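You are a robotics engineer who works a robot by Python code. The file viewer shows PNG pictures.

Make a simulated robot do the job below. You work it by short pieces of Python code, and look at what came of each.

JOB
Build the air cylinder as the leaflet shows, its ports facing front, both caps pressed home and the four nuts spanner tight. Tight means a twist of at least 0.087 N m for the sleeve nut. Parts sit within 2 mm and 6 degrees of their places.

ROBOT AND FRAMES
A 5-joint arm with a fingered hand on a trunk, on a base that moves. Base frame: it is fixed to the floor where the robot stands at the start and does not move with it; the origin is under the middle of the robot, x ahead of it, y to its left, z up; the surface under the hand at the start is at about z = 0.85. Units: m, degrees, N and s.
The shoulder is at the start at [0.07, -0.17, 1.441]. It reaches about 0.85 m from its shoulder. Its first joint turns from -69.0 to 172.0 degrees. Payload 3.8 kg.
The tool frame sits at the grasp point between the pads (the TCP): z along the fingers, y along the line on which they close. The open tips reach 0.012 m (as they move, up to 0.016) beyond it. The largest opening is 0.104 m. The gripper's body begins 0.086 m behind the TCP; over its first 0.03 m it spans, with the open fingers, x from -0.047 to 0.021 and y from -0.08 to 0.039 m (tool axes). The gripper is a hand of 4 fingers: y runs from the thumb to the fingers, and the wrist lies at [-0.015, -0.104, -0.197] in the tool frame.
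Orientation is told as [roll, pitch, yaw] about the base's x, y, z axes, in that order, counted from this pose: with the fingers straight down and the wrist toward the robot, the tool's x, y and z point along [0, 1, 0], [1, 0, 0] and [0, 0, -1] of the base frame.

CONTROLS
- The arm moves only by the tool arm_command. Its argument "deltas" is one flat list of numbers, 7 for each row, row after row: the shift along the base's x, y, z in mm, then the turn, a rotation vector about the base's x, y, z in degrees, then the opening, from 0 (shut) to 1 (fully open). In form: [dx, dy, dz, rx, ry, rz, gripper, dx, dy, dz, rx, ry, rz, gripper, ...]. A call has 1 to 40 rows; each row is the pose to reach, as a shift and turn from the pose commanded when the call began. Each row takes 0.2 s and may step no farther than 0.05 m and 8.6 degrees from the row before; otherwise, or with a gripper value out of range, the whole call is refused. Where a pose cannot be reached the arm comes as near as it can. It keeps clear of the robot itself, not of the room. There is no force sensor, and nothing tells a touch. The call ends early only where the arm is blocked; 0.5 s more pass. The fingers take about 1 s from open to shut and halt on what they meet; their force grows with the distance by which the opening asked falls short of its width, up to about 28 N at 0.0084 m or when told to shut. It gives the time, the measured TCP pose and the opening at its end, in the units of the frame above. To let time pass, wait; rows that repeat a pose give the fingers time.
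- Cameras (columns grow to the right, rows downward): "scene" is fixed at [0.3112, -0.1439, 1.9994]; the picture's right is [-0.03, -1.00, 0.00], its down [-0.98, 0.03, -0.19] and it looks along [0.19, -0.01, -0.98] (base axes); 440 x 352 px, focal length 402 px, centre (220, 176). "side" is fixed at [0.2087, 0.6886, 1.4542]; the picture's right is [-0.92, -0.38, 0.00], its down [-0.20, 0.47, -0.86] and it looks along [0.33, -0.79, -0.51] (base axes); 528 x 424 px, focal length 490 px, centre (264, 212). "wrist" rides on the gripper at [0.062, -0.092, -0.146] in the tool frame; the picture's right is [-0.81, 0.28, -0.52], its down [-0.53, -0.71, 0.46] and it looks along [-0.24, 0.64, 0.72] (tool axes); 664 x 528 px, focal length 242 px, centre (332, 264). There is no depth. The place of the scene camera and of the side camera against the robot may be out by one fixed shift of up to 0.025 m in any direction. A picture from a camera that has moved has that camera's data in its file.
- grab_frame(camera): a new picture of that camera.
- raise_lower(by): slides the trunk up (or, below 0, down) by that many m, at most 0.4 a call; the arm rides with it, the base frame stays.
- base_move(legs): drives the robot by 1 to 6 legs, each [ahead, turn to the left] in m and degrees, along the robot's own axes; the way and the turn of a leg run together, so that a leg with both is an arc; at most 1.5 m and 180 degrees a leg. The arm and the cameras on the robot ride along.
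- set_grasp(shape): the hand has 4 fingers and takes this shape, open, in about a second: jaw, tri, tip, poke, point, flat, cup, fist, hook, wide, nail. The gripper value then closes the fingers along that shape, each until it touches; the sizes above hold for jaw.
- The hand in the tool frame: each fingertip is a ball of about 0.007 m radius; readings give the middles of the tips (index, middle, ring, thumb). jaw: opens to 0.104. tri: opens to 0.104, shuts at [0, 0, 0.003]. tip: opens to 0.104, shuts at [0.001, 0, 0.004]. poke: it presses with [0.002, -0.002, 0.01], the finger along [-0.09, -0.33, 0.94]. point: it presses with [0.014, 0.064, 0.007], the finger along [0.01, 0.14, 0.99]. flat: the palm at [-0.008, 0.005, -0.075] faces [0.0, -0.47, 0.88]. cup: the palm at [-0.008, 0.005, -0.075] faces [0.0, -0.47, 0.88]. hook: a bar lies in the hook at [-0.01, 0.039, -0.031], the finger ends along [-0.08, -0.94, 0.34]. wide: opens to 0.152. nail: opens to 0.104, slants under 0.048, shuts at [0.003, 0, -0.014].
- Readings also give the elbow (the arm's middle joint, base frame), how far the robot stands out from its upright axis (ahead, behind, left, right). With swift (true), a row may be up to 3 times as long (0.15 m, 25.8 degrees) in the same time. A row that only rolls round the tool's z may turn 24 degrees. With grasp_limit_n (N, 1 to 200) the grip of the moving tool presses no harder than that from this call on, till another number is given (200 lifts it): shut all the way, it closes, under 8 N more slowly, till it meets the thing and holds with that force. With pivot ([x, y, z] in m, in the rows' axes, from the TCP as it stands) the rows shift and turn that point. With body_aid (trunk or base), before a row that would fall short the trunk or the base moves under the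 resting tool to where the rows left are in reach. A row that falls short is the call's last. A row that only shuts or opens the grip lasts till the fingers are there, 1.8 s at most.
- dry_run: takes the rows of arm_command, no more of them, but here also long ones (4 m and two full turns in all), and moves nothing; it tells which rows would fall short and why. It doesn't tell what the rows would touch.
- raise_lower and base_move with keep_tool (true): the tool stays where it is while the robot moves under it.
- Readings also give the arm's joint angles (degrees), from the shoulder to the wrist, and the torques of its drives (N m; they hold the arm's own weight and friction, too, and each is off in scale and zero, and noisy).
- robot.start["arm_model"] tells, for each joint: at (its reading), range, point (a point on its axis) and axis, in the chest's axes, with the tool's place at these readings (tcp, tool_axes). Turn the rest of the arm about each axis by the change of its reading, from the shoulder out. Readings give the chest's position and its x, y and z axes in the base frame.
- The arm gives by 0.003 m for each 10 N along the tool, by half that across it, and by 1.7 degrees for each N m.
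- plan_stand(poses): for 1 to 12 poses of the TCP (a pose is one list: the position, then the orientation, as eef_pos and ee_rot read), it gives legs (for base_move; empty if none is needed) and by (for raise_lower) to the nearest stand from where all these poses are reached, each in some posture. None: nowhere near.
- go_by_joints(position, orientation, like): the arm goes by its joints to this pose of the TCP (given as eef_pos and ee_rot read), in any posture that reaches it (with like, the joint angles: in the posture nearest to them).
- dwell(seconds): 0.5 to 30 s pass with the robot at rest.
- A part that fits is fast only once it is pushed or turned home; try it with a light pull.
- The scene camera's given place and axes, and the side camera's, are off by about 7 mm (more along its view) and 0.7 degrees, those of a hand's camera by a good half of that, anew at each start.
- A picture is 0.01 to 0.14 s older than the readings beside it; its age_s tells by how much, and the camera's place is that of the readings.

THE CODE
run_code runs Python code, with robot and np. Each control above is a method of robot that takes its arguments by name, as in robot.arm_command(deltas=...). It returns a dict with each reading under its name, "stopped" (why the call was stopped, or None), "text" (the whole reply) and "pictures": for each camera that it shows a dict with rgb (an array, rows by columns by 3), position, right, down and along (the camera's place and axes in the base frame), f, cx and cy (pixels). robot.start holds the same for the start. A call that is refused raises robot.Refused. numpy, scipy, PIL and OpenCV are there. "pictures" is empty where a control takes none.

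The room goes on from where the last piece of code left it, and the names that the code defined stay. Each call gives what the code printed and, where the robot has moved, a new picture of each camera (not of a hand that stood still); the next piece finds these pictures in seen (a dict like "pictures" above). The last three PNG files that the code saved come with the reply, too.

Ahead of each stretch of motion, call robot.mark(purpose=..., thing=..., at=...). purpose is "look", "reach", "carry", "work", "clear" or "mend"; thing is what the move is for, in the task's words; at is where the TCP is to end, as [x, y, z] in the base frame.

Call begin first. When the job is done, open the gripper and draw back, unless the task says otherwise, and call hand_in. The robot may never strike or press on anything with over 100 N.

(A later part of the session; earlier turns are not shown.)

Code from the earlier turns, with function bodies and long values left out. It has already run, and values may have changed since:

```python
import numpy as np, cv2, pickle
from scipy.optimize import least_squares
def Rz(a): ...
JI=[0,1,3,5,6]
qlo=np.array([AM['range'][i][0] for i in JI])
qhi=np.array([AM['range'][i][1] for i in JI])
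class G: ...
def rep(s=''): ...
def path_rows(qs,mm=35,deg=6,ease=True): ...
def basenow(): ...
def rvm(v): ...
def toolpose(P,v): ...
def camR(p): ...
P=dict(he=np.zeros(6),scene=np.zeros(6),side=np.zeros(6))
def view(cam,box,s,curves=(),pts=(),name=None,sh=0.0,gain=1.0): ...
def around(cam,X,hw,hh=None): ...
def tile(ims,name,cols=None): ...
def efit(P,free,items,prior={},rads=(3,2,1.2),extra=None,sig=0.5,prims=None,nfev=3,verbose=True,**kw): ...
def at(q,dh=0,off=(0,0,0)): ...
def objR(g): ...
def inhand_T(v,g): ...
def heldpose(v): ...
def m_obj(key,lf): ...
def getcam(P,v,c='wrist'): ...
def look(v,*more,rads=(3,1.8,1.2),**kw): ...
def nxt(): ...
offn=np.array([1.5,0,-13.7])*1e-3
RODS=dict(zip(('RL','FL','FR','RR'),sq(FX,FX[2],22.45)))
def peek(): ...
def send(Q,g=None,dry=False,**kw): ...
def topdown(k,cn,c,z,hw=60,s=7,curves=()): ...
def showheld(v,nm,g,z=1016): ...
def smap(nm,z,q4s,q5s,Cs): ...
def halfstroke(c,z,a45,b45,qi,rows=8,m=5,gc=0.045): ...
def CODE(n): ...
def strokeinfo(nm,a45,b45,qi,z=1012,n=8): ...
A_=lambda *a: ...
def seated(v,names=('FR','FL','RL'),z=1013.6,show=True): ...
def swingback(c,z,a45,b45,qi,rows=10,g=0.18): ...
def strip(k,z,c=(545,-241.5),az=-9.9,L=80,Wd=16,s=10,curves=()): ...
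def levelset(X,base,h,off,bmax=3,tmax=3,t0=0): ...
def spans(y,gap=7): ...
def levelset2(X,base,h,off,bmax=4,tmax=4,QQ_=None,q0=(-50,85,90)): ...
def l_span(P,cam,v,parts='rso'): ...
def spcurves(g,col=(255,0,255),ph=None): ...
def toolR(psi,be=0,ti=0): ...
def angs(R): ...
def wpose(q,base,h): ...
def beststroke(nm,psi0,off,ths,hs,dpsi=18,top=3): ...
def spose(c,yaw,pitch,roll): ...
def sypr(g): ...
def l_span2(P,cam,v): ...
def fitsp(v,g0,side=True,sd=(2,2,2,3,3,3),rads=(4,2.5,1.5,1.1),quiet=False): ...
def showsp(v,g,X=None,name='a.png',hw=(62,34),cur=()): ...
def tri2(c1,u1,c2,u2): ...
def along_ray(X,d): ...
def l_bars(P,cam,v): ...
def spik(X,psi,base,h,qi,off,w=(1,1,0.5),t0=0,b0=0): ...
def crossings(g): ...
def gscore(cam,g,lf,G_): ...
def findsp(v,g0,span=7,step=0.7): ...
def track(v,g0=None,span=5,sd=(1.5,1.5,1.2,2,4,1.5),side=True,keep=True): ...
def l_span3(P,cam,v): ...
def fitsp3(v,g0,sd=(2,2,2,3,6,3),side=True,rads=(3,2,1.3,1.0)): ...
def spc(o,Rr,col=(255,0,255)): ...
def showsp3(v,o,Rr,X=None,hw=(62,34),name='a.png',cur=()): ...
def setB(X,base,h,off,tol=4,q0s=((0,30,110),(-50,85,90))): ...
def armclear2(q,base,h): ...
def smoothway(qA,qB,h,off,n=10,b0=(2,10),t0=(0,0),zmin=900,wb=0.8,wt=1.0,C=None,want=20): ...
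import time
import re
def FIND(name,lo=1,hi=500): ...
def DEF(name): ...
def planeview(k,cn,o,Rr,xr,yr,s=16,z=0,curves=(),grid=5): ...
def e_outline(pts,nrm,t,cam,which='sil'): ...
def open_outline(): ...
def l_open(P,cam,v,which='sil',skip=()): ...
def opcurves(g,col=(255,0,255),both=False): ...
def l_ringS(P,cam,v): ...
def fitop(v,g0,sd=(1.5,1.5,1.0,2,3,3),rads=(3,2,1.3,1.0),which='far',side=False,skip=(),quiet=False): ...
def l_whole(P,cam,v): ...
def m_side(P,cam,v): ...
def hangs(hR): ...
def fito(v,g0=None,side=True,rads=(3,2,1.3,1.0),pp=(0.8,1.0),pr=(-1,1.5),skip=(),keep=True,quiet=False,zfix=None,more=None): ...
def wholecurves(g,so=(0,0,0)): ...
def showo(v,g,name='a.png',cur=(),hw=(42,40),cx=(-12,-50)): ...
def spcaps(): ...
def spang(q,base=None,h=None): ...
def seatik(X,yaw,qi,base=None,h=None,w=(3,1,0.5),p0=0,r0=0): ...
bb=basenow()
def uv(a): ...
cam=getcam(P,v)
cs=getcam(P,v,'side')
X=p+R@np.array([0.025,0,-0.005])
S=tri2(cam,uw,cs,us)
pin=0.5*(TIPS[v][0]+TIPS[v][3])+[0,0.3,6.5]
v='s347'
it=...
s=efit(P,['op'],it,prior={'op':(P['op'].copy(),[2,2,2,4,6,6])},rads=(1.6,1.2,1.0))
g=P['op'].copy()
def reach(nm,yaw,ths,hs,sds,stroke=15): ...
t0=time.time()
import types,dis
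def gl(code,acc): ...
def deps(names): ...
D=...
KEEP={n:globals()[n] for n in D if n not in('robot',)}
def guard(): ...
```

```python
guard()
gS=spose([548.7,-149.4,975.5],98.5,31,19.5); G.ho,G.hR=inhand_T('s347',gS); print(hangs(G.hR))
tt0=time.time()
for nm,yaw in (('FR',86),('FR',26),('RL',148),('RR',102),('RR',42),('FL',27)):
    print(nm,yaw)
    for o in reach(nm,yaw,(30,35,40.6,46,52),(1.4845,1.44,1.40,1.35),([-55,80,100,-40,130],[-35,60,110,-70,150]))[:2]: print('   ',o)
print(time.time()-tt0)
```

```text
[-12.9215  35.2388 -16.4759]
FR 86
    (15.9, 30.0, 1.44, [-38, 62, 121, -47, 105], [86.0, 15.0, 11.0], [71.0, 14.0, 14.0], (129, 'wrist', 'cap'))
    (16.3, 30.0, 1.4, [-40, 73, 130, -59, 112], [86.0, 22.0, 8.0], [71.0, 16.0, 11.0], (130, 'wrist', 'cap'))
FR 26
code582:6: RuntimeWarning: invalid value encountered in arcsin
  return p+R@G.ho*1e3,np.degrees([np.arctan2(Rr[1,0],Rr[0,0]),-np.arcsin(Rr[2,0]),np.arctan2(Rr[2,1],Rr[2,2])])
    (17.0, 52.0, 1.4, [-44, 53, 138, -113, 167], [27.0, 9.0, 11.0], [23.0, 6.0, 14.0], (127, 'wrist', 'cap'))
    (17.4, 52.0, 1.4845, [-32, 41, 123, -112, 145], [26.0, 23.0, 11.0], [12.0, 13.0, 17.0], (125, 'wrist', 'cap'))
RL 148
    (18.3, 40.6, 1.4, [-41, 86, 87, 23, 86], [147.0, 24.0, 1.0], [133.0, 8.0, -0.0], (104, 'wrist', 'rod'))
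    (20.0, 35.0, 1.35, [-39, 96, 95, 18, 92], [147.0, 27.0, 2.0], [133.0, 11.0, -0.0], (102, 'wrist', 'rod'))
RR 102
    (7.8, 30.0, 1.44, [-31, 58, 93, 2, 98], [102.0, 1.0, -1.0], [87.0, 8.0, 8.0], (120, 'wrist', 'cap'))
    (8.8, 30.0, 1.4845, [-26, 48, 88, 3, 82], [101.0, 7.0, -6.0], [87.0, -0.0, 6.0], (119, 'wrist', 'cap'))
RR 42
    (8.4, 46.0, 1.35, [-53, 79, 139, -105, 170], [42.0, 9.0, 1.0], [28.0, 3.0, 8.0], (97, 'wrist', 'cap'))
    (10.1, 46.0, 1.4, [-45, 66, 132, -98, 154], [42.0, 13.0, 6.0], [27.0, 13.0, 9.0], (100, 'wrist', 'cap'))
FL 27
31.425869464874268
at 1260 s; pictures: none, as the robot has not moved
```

```python
src='''
NJ=np.array([-np.sin(np.radians(15)),np.cos(np.radians(15)),0]); UJ=np.array([np.cos(np.radians(15)),np.sin(np.radians(15)),0])
def jawangs(Rr):
    """jaw direction, slope of the jaw (tips down +), lean of the cheeks"""
    n=Rr@NJ; u=Rr@UJ; return np.degrees([np.arctan2(-n[0],n[1]),np.arctan2(-u[2],u[0]*n[1]-u[1]*n[0]),np.arcsin(np.clip(n[2],-1,1))])
def jawpose(q,base=None,h=None):
    p,R=wpose(q,basenow() if base is None else base,G.h if h is None else h); return p+R@G.ho*1e3,jawangs(R@G.hR)
def jawik(X,dirn,qi,base=None,h=None,w=(3,2,0.05),p0=0,r0=0):
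    def f(q):
        c,a=jawpose(q,base,h); return np.r_[10*(c-X),w[0]*((a[0]-dirn+180)%360-180),w[1]*(a[2]-r0),w[2]*(a[1]-p0)]
    s=least_squares(f,np.clip(qi,qlo+2.1,qhi-2.1),bounds=(qlo+2,qhi-2),max_nfev=30); c,a=jawpose(s.x,base,h); return s.x,a,np.linalg.norm(c-X)
def jreach(nm,dirn,ths,hs,sds,stroke=15,xy=None):
    out=[]; xy=basenow()[:2] if xy is None else xy
    for th in ths:
        b=np.array([xy[0],xy[1],th])
        for h in hs:
            for s0 in sds:
                X=np.r_[RODS[nm],1008]; q,a,e=jawik(X,dirn,np.array(s0,float),b,h)
                if e>0.3 or abs(a[2])>5 or abs(a[0]-dirn)>3: continue
                q2,a2,e2=jawik(X,dirn-stroke,q,b,h)
                out.append((float(round(max(abs(a[1]),abs(a2[1]))/4+2*abs(a[2])+abs(a2[2])+abs(a2[0]-dirn+stroke),1)),float(round(th,1)),h,q.round().astype(int).tolist(),a.round().tolist(),a2.round().tolist(),angs(wpose(q,b,h)[1]).round().tolist(),int(np.abs(q2-q).max()),armclear2(q,b,h)[0]))
    out.sort(); res=[]
    for o in out:
        if not any(o[1:3]==r[1:3] for r in res): res.append(o)
    return res
'''
open('lib68.py','w').write(src); exec(src)
print(jawpose(G.q))
tt0=time.time()
for nm,dirn in (('FR',161),('FR',101),('FR',41)):
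    print(nm,dirn)
    for o in jreach(nm,dirn,(25,30,35,40.6,46,52),(1.4845,1.44,1.40,1.35),([-55,80,100,-40,130],[-30,50,90,0,70],[-35,60,110,-90,150]))[:5]: print('   ',o)
print(time.time()-tt0)
```

```text
(array([ 548.7, -149.4,  975.5]), array([102.006 ,  27.6568,  24.1848]))
FR 161
    (2.2, 52.0, 1.4845, [-42, 62, 60, 52, 83], [161.0, 9.0, 0.0], [146.0, -8.0, -0.0], [47.0, 16.0, 30.0], 16, 113)
    (2.7, 46.0, 1.44, [-43, 70, 70, 48, 89], [161.0, 7.0, 0.0], [146.0, -11.0, -0.0], [47.0, 15.0, 32.0], 16, 112)
    (3.0, 40.6, 1.4, [-42, 77, 77, 44, 93], [161.0, 6.0, 0.0], [146.0, -12.0, -0.0], [47.0, 15.0, 33.0], 16, 112)
    (3.4, 35.0, 1.35, [-40, 85, 84, 42, 99], [161.0, 5.0, 0.0], [146.0, -14.0, -0.0], [46.0, 15.0, 33.0], 16, 112)
    (4.1, 40.6, 1.44, [-41, 73, 80, 37, 80], [161.0, 17.0, 0.0], [146.0, -0.0, 0.0], [50.0, 19.0, 23.0], 17, 116)
FR 101
    (20.1, 25.0, 1.4845, [-28, 38, 92, 0, 96], [101.0, -13.0, 0.0], [88.0, -73.0, 0.0], [-17.0, 6.0, 50.0], 52, 131)
    (27.1, 25.0, 1.44, [-29, 41, 93, 7, 111], [101.0, -27.0, 0.0], [91.0, -85.0, -1.0], [-17.0, 0.0, 62.0], 48, 124)
    (27.1, 30.0, 1.4845, [-25, 35, 73, 26, 116], [101.0, -37.0, 0.0], [92.0, -80.0, -1.0], [-17.0, -5.0, 71.0], 47, 99)
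    (30.1, 35.0, 1.4845, [-16, 28, 46, 55, 132], [101.0, -62.0, 0.0], [95.0, -78.0, -2.0], [-13.0, -16.0, 94.0], 42, 43)
    (31.9, 25.0, 1.4, [-29, 41, 91, 17, 125], [101.0, -43.0, 0.0], [94.0, -88.0, -2.0], [-17.0, -7.0, 76.0], 34, 86)
FR 41
22.737558364868164
at 1260 s; pictures: none, as the robot has not moved
```

```python
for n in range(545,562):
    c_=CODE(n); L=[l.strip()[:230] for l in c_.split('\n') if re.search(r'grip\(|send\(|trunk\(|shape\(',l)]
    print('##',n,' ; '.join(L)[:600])
for r in G.log:
    if 1207<r['t']<1241:
        T=np.array(r['tips'])*1e3; print('%.1f'%r['t'],round(r['w']*1e3,1),T[0].round(1),T[1].round(1),T[3].round(1),(np.array(r['p'])*1e3).round(1),angs(r['R']).round(0))
```

```text
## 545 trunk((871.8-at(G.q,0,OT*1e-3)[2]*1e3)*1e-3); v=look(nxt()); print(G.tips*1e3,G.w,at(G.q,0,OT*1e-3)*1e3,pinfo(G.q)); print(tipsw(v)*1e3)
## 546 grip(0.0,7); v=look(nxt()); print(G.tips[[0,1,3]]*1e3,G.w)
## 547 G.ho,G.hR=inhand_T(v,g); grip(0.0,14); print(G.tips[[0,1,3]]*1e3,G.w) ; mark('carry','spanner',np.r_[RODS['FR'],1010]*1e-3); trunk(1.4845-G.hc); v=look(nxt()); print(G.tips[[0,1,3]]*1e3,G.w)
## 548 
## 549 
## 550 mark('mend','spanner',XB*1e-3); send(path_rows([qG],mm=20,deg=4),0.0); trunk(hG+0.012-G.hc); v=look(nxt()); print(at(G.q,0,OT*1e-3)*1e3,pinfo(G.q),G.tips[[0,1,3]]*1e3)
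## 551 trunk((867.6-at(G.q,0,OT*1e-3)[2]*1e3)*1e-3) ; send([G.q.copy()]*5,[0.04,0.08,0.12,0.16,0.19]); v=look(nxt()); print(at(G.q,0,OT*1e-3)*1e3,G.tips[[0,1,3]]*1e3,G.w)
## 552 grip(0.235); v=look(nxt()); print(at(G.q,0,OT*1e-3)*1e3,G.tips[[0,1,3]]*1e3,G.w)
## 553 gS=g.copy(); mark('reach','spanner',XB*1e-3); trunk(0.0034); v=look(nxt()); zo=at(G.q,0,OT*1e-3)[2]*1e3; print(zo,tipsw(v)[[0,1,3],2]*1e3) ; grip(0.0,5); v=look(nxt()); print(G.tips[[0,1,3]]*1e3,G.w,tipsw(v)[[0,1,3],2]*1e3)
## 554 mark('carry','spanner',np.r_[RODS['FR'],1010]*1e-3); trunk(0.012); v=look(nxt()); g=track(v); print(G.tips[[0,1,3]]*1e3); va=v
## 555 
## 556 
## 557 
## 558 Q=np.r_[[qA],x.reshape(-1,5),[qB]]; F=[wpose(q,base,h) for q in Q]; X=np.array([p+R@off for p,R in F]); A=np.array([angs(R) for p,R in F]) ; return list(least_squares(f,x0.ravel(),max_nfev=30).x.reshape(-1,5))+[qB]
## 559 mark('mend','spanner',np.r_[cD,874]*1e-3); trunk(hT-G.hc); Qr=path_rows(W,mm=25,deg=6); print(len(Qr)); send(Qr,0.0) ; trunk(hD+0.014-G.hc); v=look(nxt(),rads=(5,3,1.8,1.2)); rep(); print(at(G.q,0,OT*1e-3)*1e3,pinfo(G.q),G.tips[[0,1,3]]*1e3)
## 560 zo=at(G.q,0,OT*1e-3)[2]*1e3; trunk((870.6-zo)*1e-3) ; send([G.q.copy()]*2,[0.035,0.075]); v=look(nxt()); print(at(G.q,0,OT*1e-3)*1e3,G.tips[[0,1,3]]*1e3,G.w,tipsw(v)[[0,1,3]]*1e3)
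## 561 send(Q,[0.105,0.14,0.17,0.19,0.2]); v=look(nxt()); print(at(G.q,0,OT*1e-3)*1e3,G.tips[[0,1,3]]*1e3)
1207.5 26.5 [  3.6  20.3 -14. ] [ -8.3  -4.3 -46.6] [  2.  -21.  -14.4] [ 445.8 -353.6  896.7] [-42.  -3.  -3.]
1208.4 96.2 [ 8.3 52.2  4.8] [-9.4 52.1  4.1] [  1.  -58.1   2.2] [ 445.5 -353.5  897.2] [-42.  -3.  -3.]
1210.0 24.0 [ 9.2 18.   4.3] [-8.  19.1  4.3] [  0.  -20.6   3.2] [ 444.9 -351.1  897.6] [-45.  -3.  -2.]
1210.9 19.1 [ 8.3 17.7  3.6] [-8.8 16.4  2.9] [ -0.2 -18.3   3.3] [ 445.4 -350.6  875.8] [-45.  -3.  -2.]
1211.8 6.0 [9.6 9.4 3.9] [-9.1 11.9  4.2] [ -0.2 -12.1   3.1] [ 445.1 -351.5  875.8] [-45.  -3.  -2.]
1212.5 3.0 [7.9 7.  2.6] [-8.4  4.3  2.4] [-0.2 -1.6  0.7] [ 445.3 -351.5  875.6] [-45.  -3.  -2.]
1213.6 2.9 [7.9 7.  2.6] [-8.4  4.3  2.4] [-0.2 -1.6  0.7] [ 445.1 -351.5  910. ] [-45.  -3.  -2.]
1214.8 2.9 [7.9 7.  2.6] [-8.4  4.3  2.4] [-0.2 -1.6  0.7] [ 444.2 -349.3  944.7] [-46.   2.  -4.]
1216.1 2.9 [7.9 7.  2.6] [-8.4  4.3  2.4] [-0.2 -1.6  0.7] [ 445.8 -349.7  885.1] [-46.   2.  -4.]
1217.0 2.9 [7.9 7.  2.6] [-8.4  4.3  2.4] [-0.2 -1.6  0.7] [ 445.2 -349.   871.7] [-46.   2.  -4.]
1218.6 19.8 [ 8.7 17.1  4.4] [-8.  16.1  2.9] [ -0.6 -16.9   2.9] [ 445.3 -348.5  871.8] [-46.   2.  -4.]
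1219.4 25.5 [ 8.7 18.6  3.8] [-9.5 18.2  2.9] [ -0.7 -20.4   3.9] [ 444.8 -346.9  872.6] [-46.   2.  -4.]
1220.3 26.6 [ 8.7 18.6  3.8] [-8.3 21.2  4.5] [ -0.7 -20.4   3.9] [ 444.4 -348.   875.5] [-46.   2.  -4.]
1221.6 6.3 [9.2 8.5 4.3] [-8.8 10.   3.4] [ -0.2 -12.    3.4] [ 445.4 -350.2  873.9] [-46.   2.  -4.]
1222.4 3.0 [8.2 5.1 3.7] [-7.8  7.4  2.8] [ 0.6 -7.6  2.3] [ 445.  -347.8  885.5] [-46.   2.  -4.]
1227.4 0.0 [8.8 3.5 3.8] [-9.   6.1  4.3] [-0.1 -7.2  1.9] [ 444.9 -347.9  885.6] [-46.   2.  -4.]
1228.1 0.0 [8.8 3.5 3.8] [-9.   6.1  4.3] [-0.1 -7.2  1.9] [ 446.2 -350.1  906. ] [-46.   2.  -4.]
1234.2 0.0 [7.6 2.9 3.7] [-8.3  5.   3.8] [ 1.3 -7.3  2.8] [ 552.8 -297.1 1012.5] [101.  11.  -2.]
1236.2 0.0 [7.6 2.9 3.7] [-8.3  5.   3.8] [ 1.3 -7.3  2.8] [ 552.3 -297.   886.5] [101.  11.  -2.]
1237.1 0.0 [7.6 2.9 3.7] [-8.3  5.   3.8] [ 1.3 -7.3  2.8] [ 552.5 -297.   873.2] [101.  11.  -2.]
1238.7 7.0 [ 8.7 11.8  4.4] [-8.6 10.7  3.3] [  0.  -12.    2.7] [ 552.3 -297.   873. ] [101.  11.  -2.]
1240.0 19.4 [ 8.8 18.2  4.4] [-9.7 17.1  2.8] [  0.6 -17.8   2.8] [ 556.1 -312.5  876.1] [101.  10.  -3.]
at 1260 s; pictures: none, as the robot has not moved
```

```python
hoK,hRK=G.ho.copy(),G.hR.copy()
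def sethold(roll,pitch=0,yaw=0,pin=(3,-2.3,-8.2),L=58.8):
    """in-hand pose from angles as hangs gives them"""
    G.hR=Rz(yaw)@rvm(np.array([0,-pitch,0.]))@rvm(np.array([-roll,0,0.]))@np.diag([1.,-1,-1]); G.ho=(np.array(pin)+G.hR@[L,1.4,0])*1e-3
sethold(30); print(hangs(G.hR),G.hR[:,2])
tt0=time.time()
for nm,yaw in (('FR',86),('RL',148),('RR',102),('RR',42),('FL',27)):
    print(nm,yaw)
    for o in reach(nm,yaw,(10,20,30,40.6),(1.4845,1.43,1.37),([10,5,100,-90,60],[-30,50,110,-70,90]))[:4]: print('   ',o)
print(time.time()-tt0); G.ho,G.hR=hoK,hRK
```

```text
[ 0.  0. 30.] [ 0.    -0.5   -0.866]
FR 86
    (5.2, 10.0, 1.4845, [20, 8, 86, -100, 11], [86.0, 7.0, -0.0], [71.0, 6.0, -1.0], (87, 'wrist', 'rod'))
    (5.6, 10.0, 1.43, [22, 9, 93, -110, 11], [86.0, 7.0, -0.0], [71.0, 7.0, -1.0], (87, 'wrist', 'rod'))
    (11.7, 20.0, 1.4845, [14, 17, 92, -105, 19], [86.0, 16.0, -1.0], [71.0, 15.0, -2.0], (83, 'wrist', 'rod'))
    (12.1, 20.0, 1.43, [15, 19, 102, -113, 18], [86.0, 16.0, -4.0], [71.0, 13.0, -9.0], (84, 'wrist', 'rod'))
RL 148
    (5.3, 10.0, 1.37, [45, 1, 67, -103, -49], [148.0, 7.0, 2.0], [133.0, 7.0, 1.0], (91, 'wrist', 'rod'))
    (5.3, 10.0, 1.43, [42, 1, 59, -93, -48], [148.0, 7.0, 2.0], [133.0, 7.0, 1.0], (91, 'wrist', 'rod'))
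    (5.3, 10.0, 1.4845, [42, 1, 48, -82, -48], [148.0, 7.0, 2.0], [133.0, 7.0, 1.0], (91, 'wrist', 'rod'))
    (11.0, 20.0, 1.4845, [31, 10, 68, -87, -42], [148.0, 15.0, 4.0], [133.0, 14.0, 2.0], (89, 'wrist', 'rod'))
RR 102
    (6.3, 10.0, 1.4845, [30, 8, 69, -92, -6], [102.0, 8.0, 0.0], [87.0, 8.0, -0.0], (94, 'wrist', 'rod'))
    (6.6, 10.0, 1.43, [32, 9, 77, -102, -7], [102.0, 9.0, 0.0], [87.0, 8.0, -0.0], (94, 'wrist', 'rod'))
    (6.8, 10.0, 1.37, [35, 9, 84, -112, -7], [102.0, 9.0, 0.0], [87.0, 8.0, -4.0], (94, 'wrist', 'rod'))
    (12.5, 20.0, 1.4845, [23, 18, 79, -97, 1], [102.0, 17.0, 1.0], [87.0, 16.0, -0.0], (88, 'wrist', 'rod'))
RR 42
    (2.8, 10.0, 1.4845, [19, 9, 86, -104, 55], [42.0, 4.0, -1.0], [27.0, 1.0, -1.0], (89, 'wrist', 'rod'))
    (3.4, 10.0, 1.43, [20, 10, 95, -113, 55], [42.0, 3.0, -2.0], [27.0, -1.0, -2.0], (89, 'wrist', 'rod'))
    (10.9, 20.0, 1.4845, [17, 17, 88, -113, 60], [42.0, 14.0, -5.0], [27.0, 9.0, -8.0], (83, 'wrist', 'rod'))
    (15.1, 10.0, 1.37, [17, 11, 110, -113, 57], [42.0, -6.0, -10.0], [27.0, -11.0, -6.0], (89, 'wrist', 'rod'))
FL 27
    (5.1, 20.0, 1.4845, [7, 10, 102, -110, 82], [27.0, 3.0, -3.0], [12.0, -1.0, -2.0], (83, 'wrist', 'rod'))
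    (6.4, 10.0, 1.43, [12, 2, 106, -113, 73], [27.0, -4.0, 3.0], [12.0, -5.0, 6.0], (82, 'wrist', 'rod'))
    (6.5, 10.0, 1.4845, [8, 2, 99, -100, 73], [27.0, -6.0, 3.0], [12.0, -1.0, 7.0], (84, 'wrist', 'rod'))
    (8.4, 20.0, 1.43, [5, 12, 114, -113, 83], [27.0, -4.0, -6.0], [12.0, -7.0, -2.0], (87, 'wrist', 'rod'))
12.644976615905762
at 1260 s; pictures: none, as the robot has not moved
```

```python
guard()
tile([topdown('s347','wrist',(545,-290),858.6,hw=110,s=4),topdown('s346','scene',(545,-290),858.6,hw=110,s=4)],'a.png',cols=2)
bb=basenow()
for th in (8,11,14):
    b=np.array([bb[0],bb[1],th])
    for c in ((548,-280),(548,-262)):
        for h in (1.4845,1.44,1.40):
            def f(q):
                p_,R_=wpose(q,b,h); a=angs(R_); return np.r_[p_+R_@offn*1e3-np.r_[c,866],a[1]+2,a[2]]
            s=least_squares(f,[5,15,80,-70,50.],bounds=(qlo+2,qhi-2)); print(th,c,h,s.x.round(),angs(wpose(s.x,b,h)[1]).round(1),round(s.cost,2),armclear2(s.x,b,h))
```

```text
8 (548, -280) 1.4845 [  3.  16.  69. -41.  29.] [-17.2  -2.   -0. ] 0.0 (79, 'cam', 'cap')
8 (548, -280) 1.44 [  1.  17.  81. -51.  32.] [-19.4  -2.    0. ] 0.0 (75, 'cam', 'cap')
8 (548, -280) 1.4 [ -0.  19.  90. -60.  35.] [-21.9  -2.   -0. ] 0.0 (70, 'cam', 'cap')
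8 (548, -262) 1.4845 [  3.  14.  70. -41.  26.] [-14.5  -2.   -0. ] 0.0 (72, 'cam', 'cap')
8 (548, -262) 1.44 [  1.  16.  82. -51.  29.] [-16.4  -2.    0. ] 0.0 (69, 'cam', 'cap')
8 (548, -262) 1.4 [ -0.  17.  91. -60.  32.] [-18.5  -2.    0. ] 0.0 (65, 'cam', 'cap')
11 (548, -280) 1.4845 [  1.  18.  70. -41.  34.] [-18.1  -2.   -0. ] 0.0 (77, 'cam', 'cap')
11 (548, -280) 1.44 [ -2.  20.  82. -52.  38.] [-20.9  -2.    0. ] 0.0 (72, 'cam', 'cap')
11 (548, -280) 1.4 [ -3.  22.  91. -61.  42.] [-23.9  -2.   -0. ] 0.0 (67, 'cam', 'cap')
11 (548, -262) 1.4845 [  1.  17.  71. -41.  31.] [-15.3  -2.    0. ] 0.0 (71, 'cam', 'cap')
11 (548, -262) 1.44 [ -2.  18.  83. -52.  35.] [-17.7  -2.   -0. ] 0.0 (66, 'cam', 'cap')
11 (548, -262) 1.4 [ -3.  20.  92. -61.  38.] [-20.4  -2.   -0. ] 0.0 (61, 'cam', 'cap')
14 (548, -280) 1.4845 [ -2.  21.  72. -42.  39.] [-19.  -2.  -0.] 0.0 (76, 'cam', 'cap')
14 (548, -280) 1.44 [ -4.  23.  84. -52.  44.] [-22.4  -2.    0. ] 0.0 (69, 'cam', 'cap')
14 (548, -280) 1.4 [ -5.  25.  93. -62.  49.] [-26.2  -2.   -0. ] 0.0 (62, 'cam', 'cap')
14 (548, -262) 1.4845 [ -1.  19.  73. -42.  36.] [-16.1  -2.    0. ] 0.0 (69, 'cam', 'cap')
14 (548, -262) 1.44 [ -4.  21.  85. -52.  40.] [-19.1  -2.    0. ] 0.0 (64, 'cam', 'cap')
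14 (548, -262) 1.4 [ -5.  23.  93. -61.  44.] [-22.4  -2.    0. ] 0.0 (57, 'cam', 'cap')
at 1260 s; pictures: a.png
```

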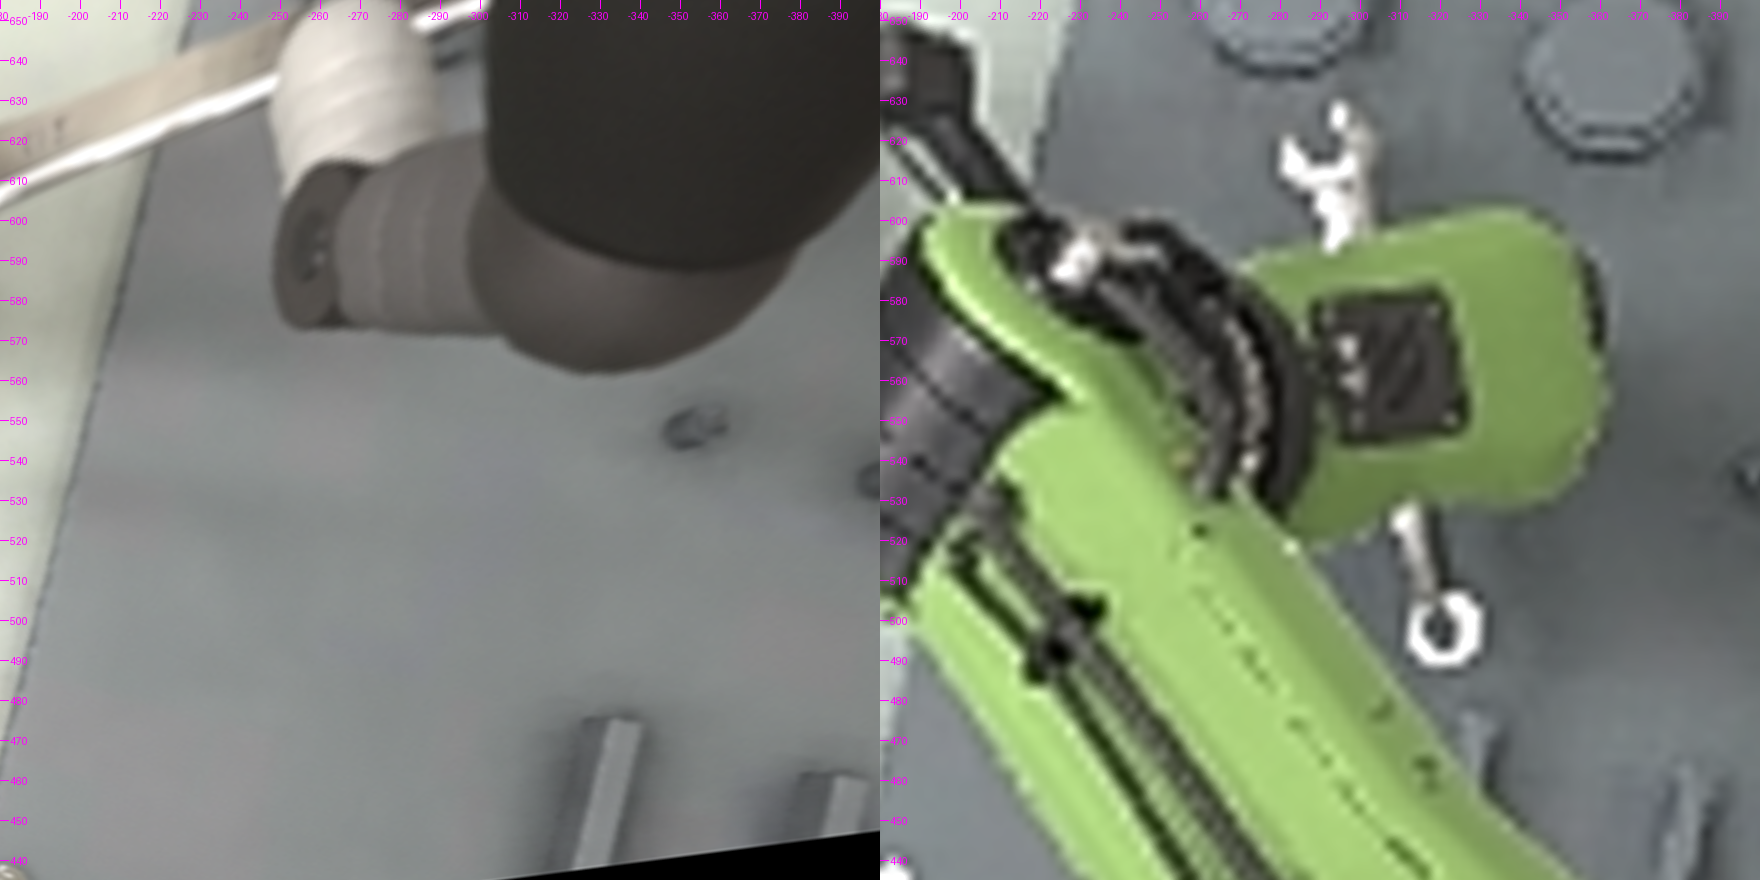

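```python
cD=np.array([535,-280.])
for h in (1.4845,1.44,1.40,1.36):
    for s0 in ([-35,55,80,-35,100.],[-50,70,110,-45,110.]):
        q,a,e=spik(np.r_[cD,867.5],-18,bb,h,np.array(s0),offn*1e3,w=(1,1,0.4),b0=3); print(h,q.round(),a.round(1),round(e,2),armclear2(q,bb,h))
```

```text
1.4845 [-33.  41.  79. -34.  86.] [-18.   -2.9   0.7] 0.0 (88, 'cam', 'cap')
1.4845 [-33.  41.  79. -34.  86.] [-18.   -2.9   0.7] 0.0 (88, 'cam', 'cap')
1.44 [-39.  48.  91. -44.  92.] [-18.   -1.6  -2.2] 0.0 (83, 'cam', 'cap')
1.44 [-39.  48.  91. -44.  92.] [-18.   -1.6  -2.2] 0.0 (83, 'cam', 'cap')
1.4 [-46.  56. 100. -51. 100.] [-18.1  -0.1  -4. ] 0.0 (82, 'cam', 'cap')
1.4 [-46.  56. 100. -51. 100.] [-18.1  -0.1  -3.9] 0.0 (82, 'cam', 'cap')
1.36 [-55.  67. 108. -56. 114.] [-18.1   1.4  -4.8] 0.0 (82, 'cam', 'cap')
1.36 [-55.  67. 108. -56. 114.] [-18.1   1.4  -4.8] 0.0 (82, 'cam', 'cap')
at 1260 s; pictures: none, as the robot has not moved
```

```python
G.ho,G.hR=hoK,hRK
qF,a,e=spik(np.r_[cD,867.5],-18,bb,G.h,np.array([-33,41,79,-34,86.]),offn*1e3,w=(1,1,0.4),b0=3)
def dpose(pdeg,dz=0,qi=None):
    s_=np.sin(np.radians(pdeg)); c=cD+58.8*(1-np.cos(np.radians(pdeg)))*uv(72)+9*pdeg/35*uv(-18)
    return spik(np.r_[c,867.5+66*s_+dz],-18,bb,G.h,qF if qi is None else qi,offn*1e3,w=(1,1,0.4),b0=3)
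qP,a,e=dpose(35,6); print(qP.round(1),a.round(1))
Q=path_rows([qP],mm=16,deg=4)
for q in Q:
    p_,R_=wpose(q,bb,G.h); tipsS=[p_+R_@(G.ho*1e3+G.hR@np.array(x)) for x in ([9,-3.5,-2],[5,8,-2])]; print(q.round(),angs(R_).round(),tipsS[0].round(),tipsS[1].round())
robot.mark(purpose='mend',thing='spanner',at=list(wpose(qF,bb,G.h)[0]*1e-3))
send(Q,0); v=look(nxt(),rads=(5,3,1.8,1.2)); rep(); print(np.array(G.r['fingertips'])[[0,3]]*1e3)
g=fitop(v,heldpose(v),sd=(2,2,2,3,4,4),which='sil'); P['so']=np.zeros(3); showo(v,g,hw=(55,35),cx=(-25,-50))
```

```text
[-37.   47.   89.5 -43.4  90.8] [-18.   -0.9  -1.4]
[-51.  71. 110. -44. 110.] [-5.  0.  4.] [ 554. -148.  965.] [ 543. -151.  970.]
[-50.  68. 108. -44. 108.] [-6.  1.  3.] [ 560. -159.  957.] [ 549. -162.  962.]
[-48.  65. 105. -44. 105.] [-8.  1.  3.] [ 565. -172.  946.] [ 555. -174.  951.]
[-46.  62. 102. -44. 103.] [-10.   2.   2.] [ 569. -184.  934.] [ 558. -185.  940.]
[-44.  59. 100. -44. 100.] [-12.   2.   1.] [ 569. -195.  921.] [ 559. -196.  927.]
[-43.  56.  97. -44.  98.] [-13.   1.   1.] [ 568. -204.  908.] [ 557. -205.  913.]
[-41.  53.  95. -44.  96.] [-15.   1.  -0.] [ 564. -211.  893.] [ 554. -212.  899.]
[-39.  50.  92. -43.  93.] [-16.   0.  -1.] [ 559. -216.  879.] [ 548. -216.  884.]
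[-38.  48.  90. -43.  92.] [-18.  -1.  -1.] [ 554. -219.  866.] [ 543. -219.  872.]
[-37.  47.  90. -43.  91.] [-18.  -1.  -1.] [ 551. -220.  861.] [ 540. -220.  867.]
n 104 med|r| 0.14
s348 [ 0.09 -0.14 -0.09 -0.01 -0.06 -0.02] +- [0.14 0.05 0.15 0.04 0.05 0.04]
corr mm [0.99 0.73 3.51] deg [-0.16 -0.15  0.38]
 t1262.0 p [ 0.545  -0.2738  0.8978] rpy [ -1.2   1.  -17.8] w0.0053 h1.4845 base [ 0.0319 -0.0269 40.7   ] | meas-model mm [0.6 0.3 3.2] deg [-0.2 -0.1  0.4]
[[  4.3   7.4 -12.8]
 [  1.8 -13.2 -15. ]]
n 77 med|r| 0.17
seat [ 548.55 -224.47  869.09] ypr [82.4 37.5 14.7] +- [0.57 0.39 1.49 0.93 1.29 1.21]
  in hand [ 48.09 -11.39  28.26] yaw -9.4 pitch 36.6 roll -10.6
at 1262 s; pictures: scene, wrist, side, a.png
```

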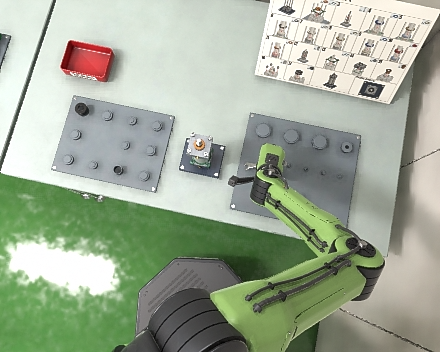

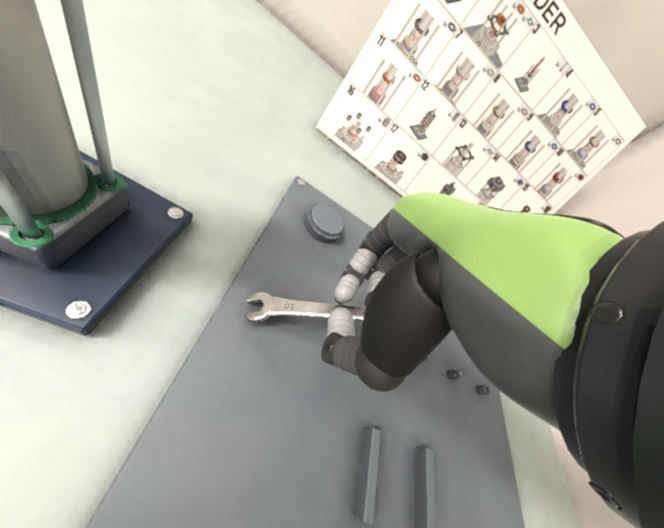

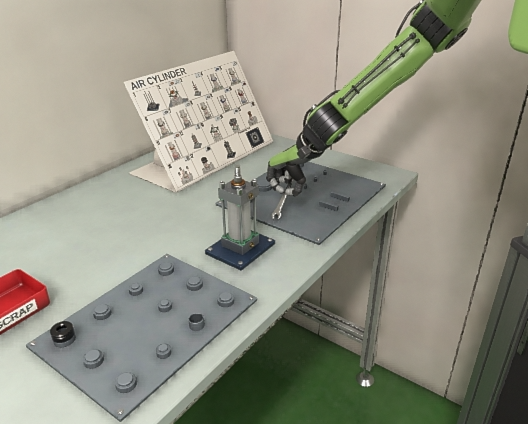

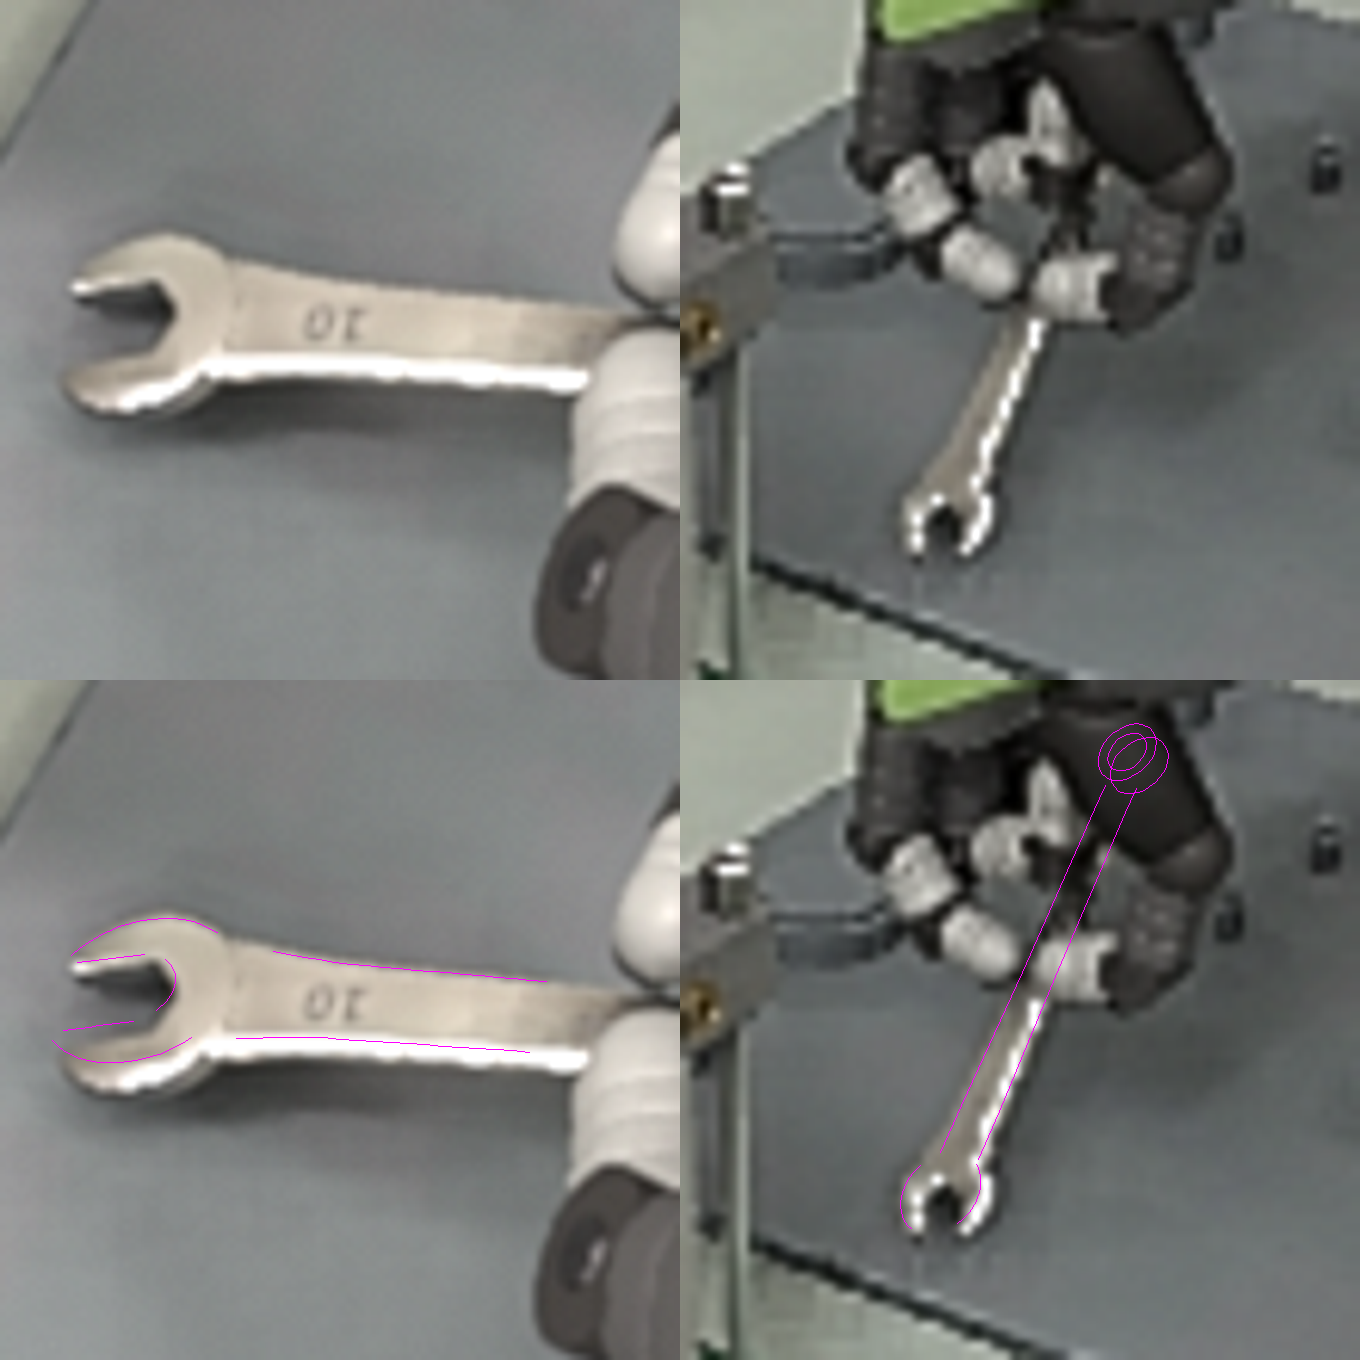

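```python
Q=[];q=G.q
for pdeg in (33,28,22,16,11,8):
    q,a,e=dpose(pdeg,0,q); Q.append(q)
send(np.array(Q),0); v=look(nxt()); rep(); print(np.array(G.r['fingertips'])[[0,3]]*1e3, at(G.q,0,offn)*1e3)
p,R=toolpose(P,v); sethold(-3,8,-2); g=fitop(v,heldpose(v),sd=(3,3,3,5,5,5),which='far',rads=(5,3,2,1.2)); P['so']=np.zeros(3); showo(v,g,hw=(55,35),cx=(-25,-50))
```

```text
n 88 med|r| 0.09
s349 [-0.47 -0.06 -0.58 -0.01 -0.06 -0.  ] +- [0.16 0.04 0.13 0.04 0.05 0.03]
corr mm [ 1.01 -0.19  3.38] deg [-0.4   0.01  0.24]
 t1263.7 p [ 0.5367 -0.2825  0.864 ] rpy [ -0.2   2.8 -18.1] w0.0036 h1.4845 base [ 0.0319 -0.0269 40.7   ] | meas-model mm [ 1.6 -0.4  4.5] deg [-0.4  0.2  0.3]
[[  4.9   5.  -14.6]
 [  2.  -10.5 -17.2]] [ 537.1481 -280.9884  876.5513]
n 21 med|r| 0.77
seat [ 551.74 -222.99  862.68] ypr [68.   2.1 19.3] +- [1.38 0.69 2.61 3.57 3.39 3.93]
  in hand [61.19 -3.53  0.23] yaw 4.0 pitch 1.8 roll -16.7
at 1264 s; pictures: scene, wrist, side, a.png
```

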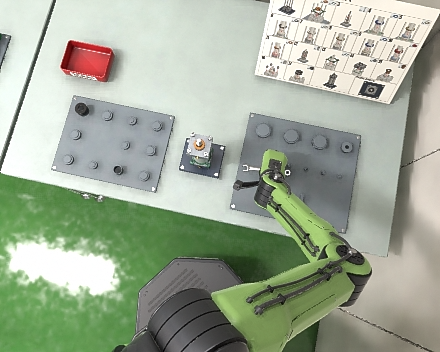

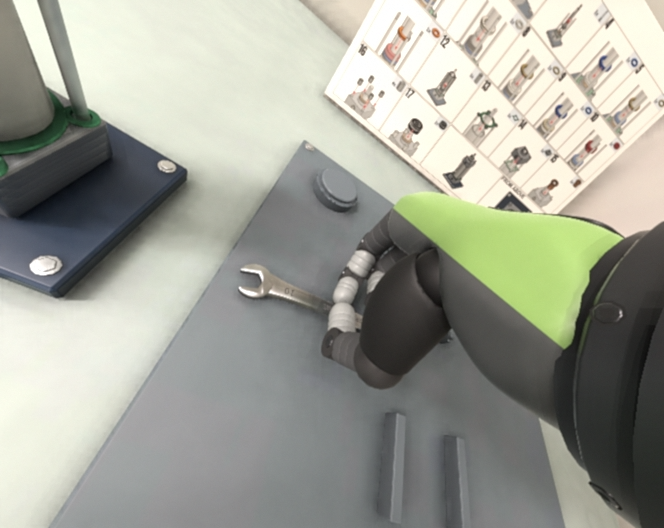

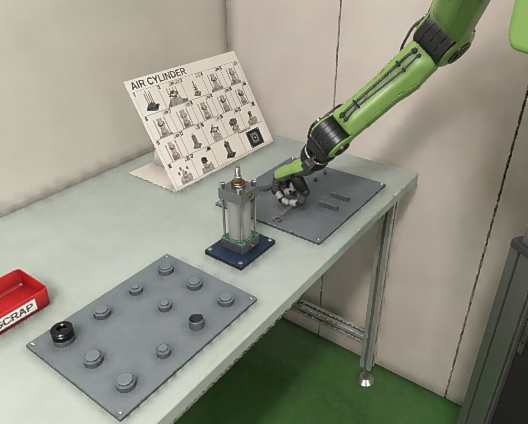

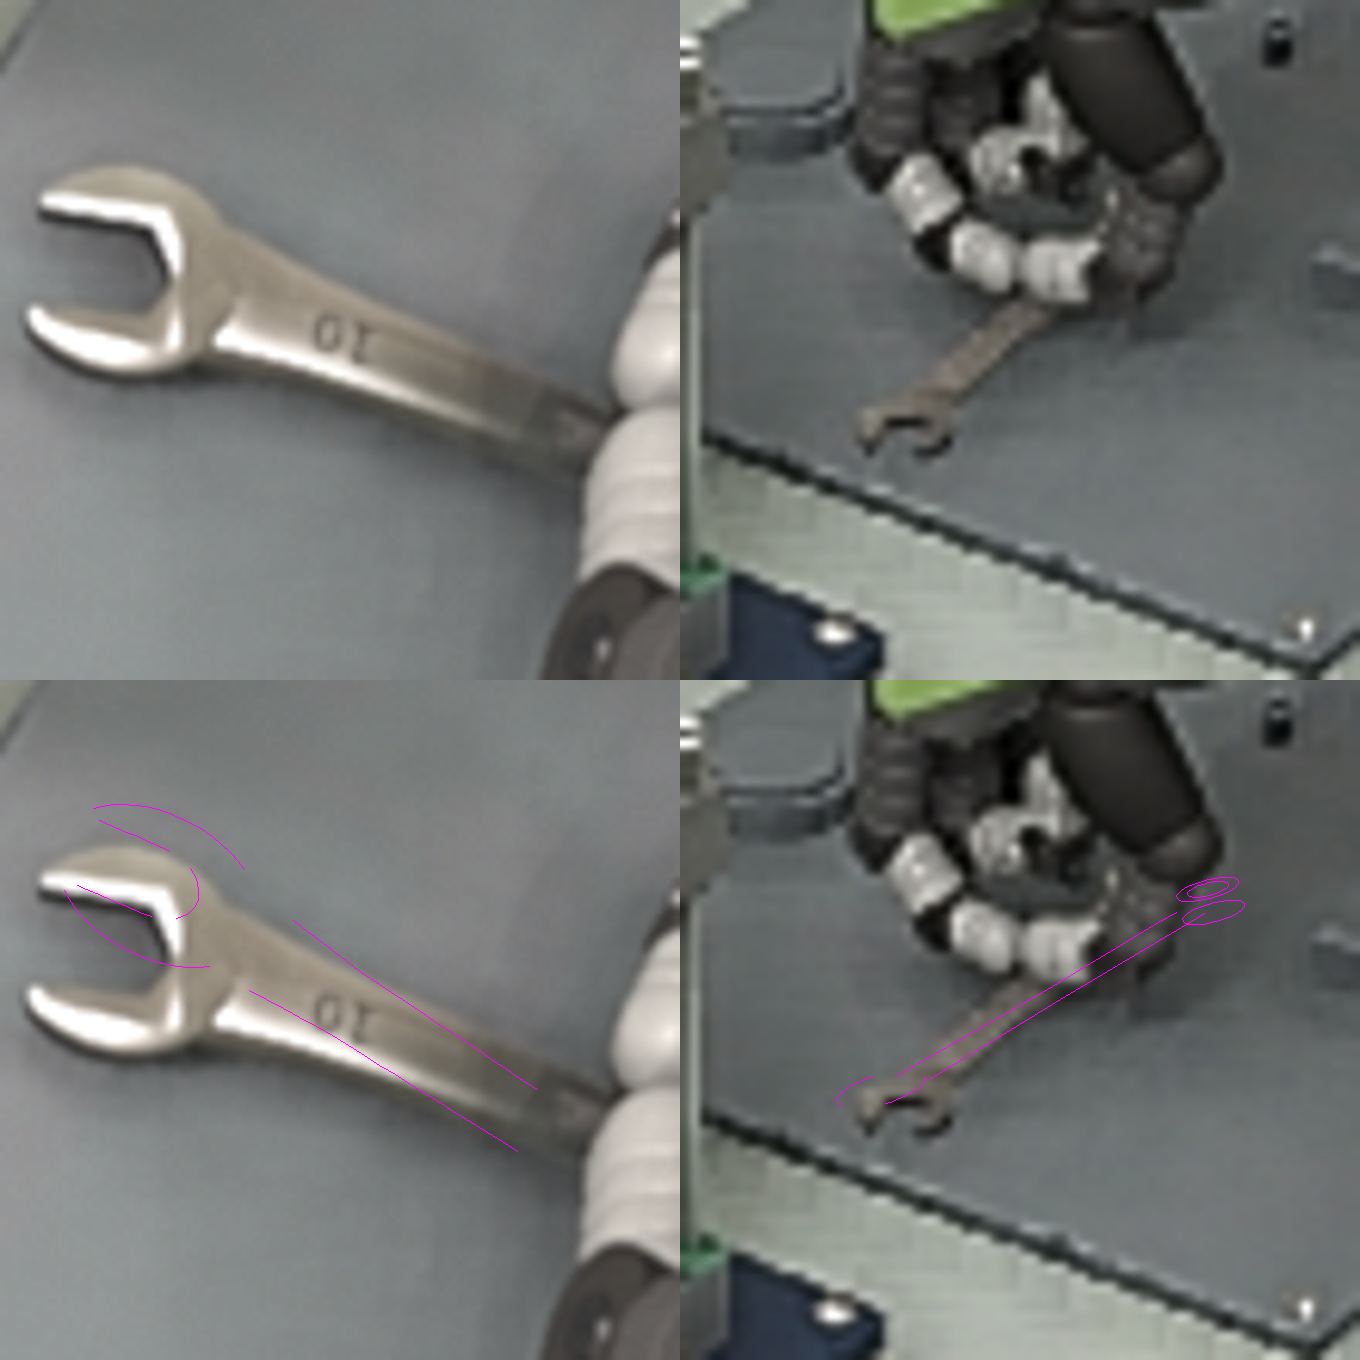

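```python
cam=getcam(P,v)
def onplane(cam,u,z):
    d=camR(cam)@np.array([(u[0]-cam['cx'])/cam['f'],(u[1]-cam['cy'])/cam['f'],1.0]); c=cam['position']*1e3; return c+d*(z-c[2])/d[2]
S0=onplane(cam,(252.5,281),863); print(S0)
for y0 in (80,85,88):
    g=fitop(v,spose(np.r_[S0[:2],860.8],y0,0.7,0),sd=(2,2,0.1,5,0.2,0.2),which='far',rads=(3,2,1.2,1.0),quiet=True); print(g.round(2),sypr(g).round(1))
gT=g.copy(); P['so']=np.zeros(3); showo(v,g,hw=(55,35),cx=(-25,-50))
yw=sypr(g)[0]; Xc=g[:3]+objR(g)@[-58.8,-1.4,0]; print(Xc)
for th in (40.6,30,20,14,11,8):
    b=np.array([bb[0],bb[1],th]); row=[]
    for h in (1.4845,1.44,1.40,1.36):
        q,a,e=spik(np.r_[Xc[:2],866],yw-90,b,h,G.q if th>25 else np.array([1,18,70,-41,34.]),offn*1e3,w=(1,1,0.4),b0=-2); row.append((round(np.hypot(a[1]+2,0.4*a[2]),1),h,q.round().tolist(),a.round(1).tolist()))
    print(th,sorted(row)[:2])
```

```text
[ 544.1461 -221.793   863.    ]
[ 545.25 -222.04  860.82   80.72   -0.68    0.05] [80.7  0.7 -0.1]
[ 545.17 -221.99  860.82   82.38   -0.69   -0.  ] [82.4  0.7 -0.1]
[ 545.17 -222.    860.82   82.32   -0.69   -0.04] [82.3  0.7 -0.1]
[ 538.7015 -280.4513  861.5112]
40.6 [(np.float64(0.0), 1.4845, [-33.0, 42.0, 76.0, -26.0, 77.0], [-7.7, -2.0, -0.0]), (np.float64(0.1), 1.44, [-41.0, 50.0, 88.0, -32.0, 87.0], [-7.7, -1.9, 0.0])]
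30 [(np.float64(2.4), 1.4845, [-20.0, 34.0, 77.0, -35.0, 55.0], [-7.7, -0.5, -4.7]), (np.float64(3.5), 1.44, [-25.0, 39.0, 89.0, -43.0, 60.0], [-7.7, 0.4, -6.2])]
20 [(np.float64(2.8), 1.4845, [-9.0, 26.0, 76.0, -39.0, 36.0], [-7.7, -1.0, -6.4]), (np.float64(3.7), 1.44, [-12.0, 29.0, 87.0, -48.0, 38.0], [-7.8, -0.6, -8.4])]
14 [(np.float64(2.6), 1.4845, [-3.0, 21.0, 74.0, -40.0, 27.0], [-7.7, -1.3, -6.3]), (np.float64(3.3), 1.44, [-6.0, 23.0, 85.0, -49.0, 28.0], [-7.8, -1.1, -8.0])]
11 [(np.float64(2.5), 1.4845, [-1.0, 18.0, 72.0, -40.0, 22.0], [-7.7, -1.4, -6.1]), (np.float64(3.1), 1.44, [-3.0, 20.0, 84.0, -50.0, 23.0], [-7.8, -1.3, -7.6])]
8 [(np.float64(2.3), 1.4845, [2.0, 16.0, 71.0, -40.0, 18.0], [-7.7, -1.6, -5.8]), (np.float64(2.9), 1.44, [-1.0, 17.0, 83.0, -50.0, 19.0], [-7.8, -1.5, -7.0])]
at 1264 s; pictures: a.png
```

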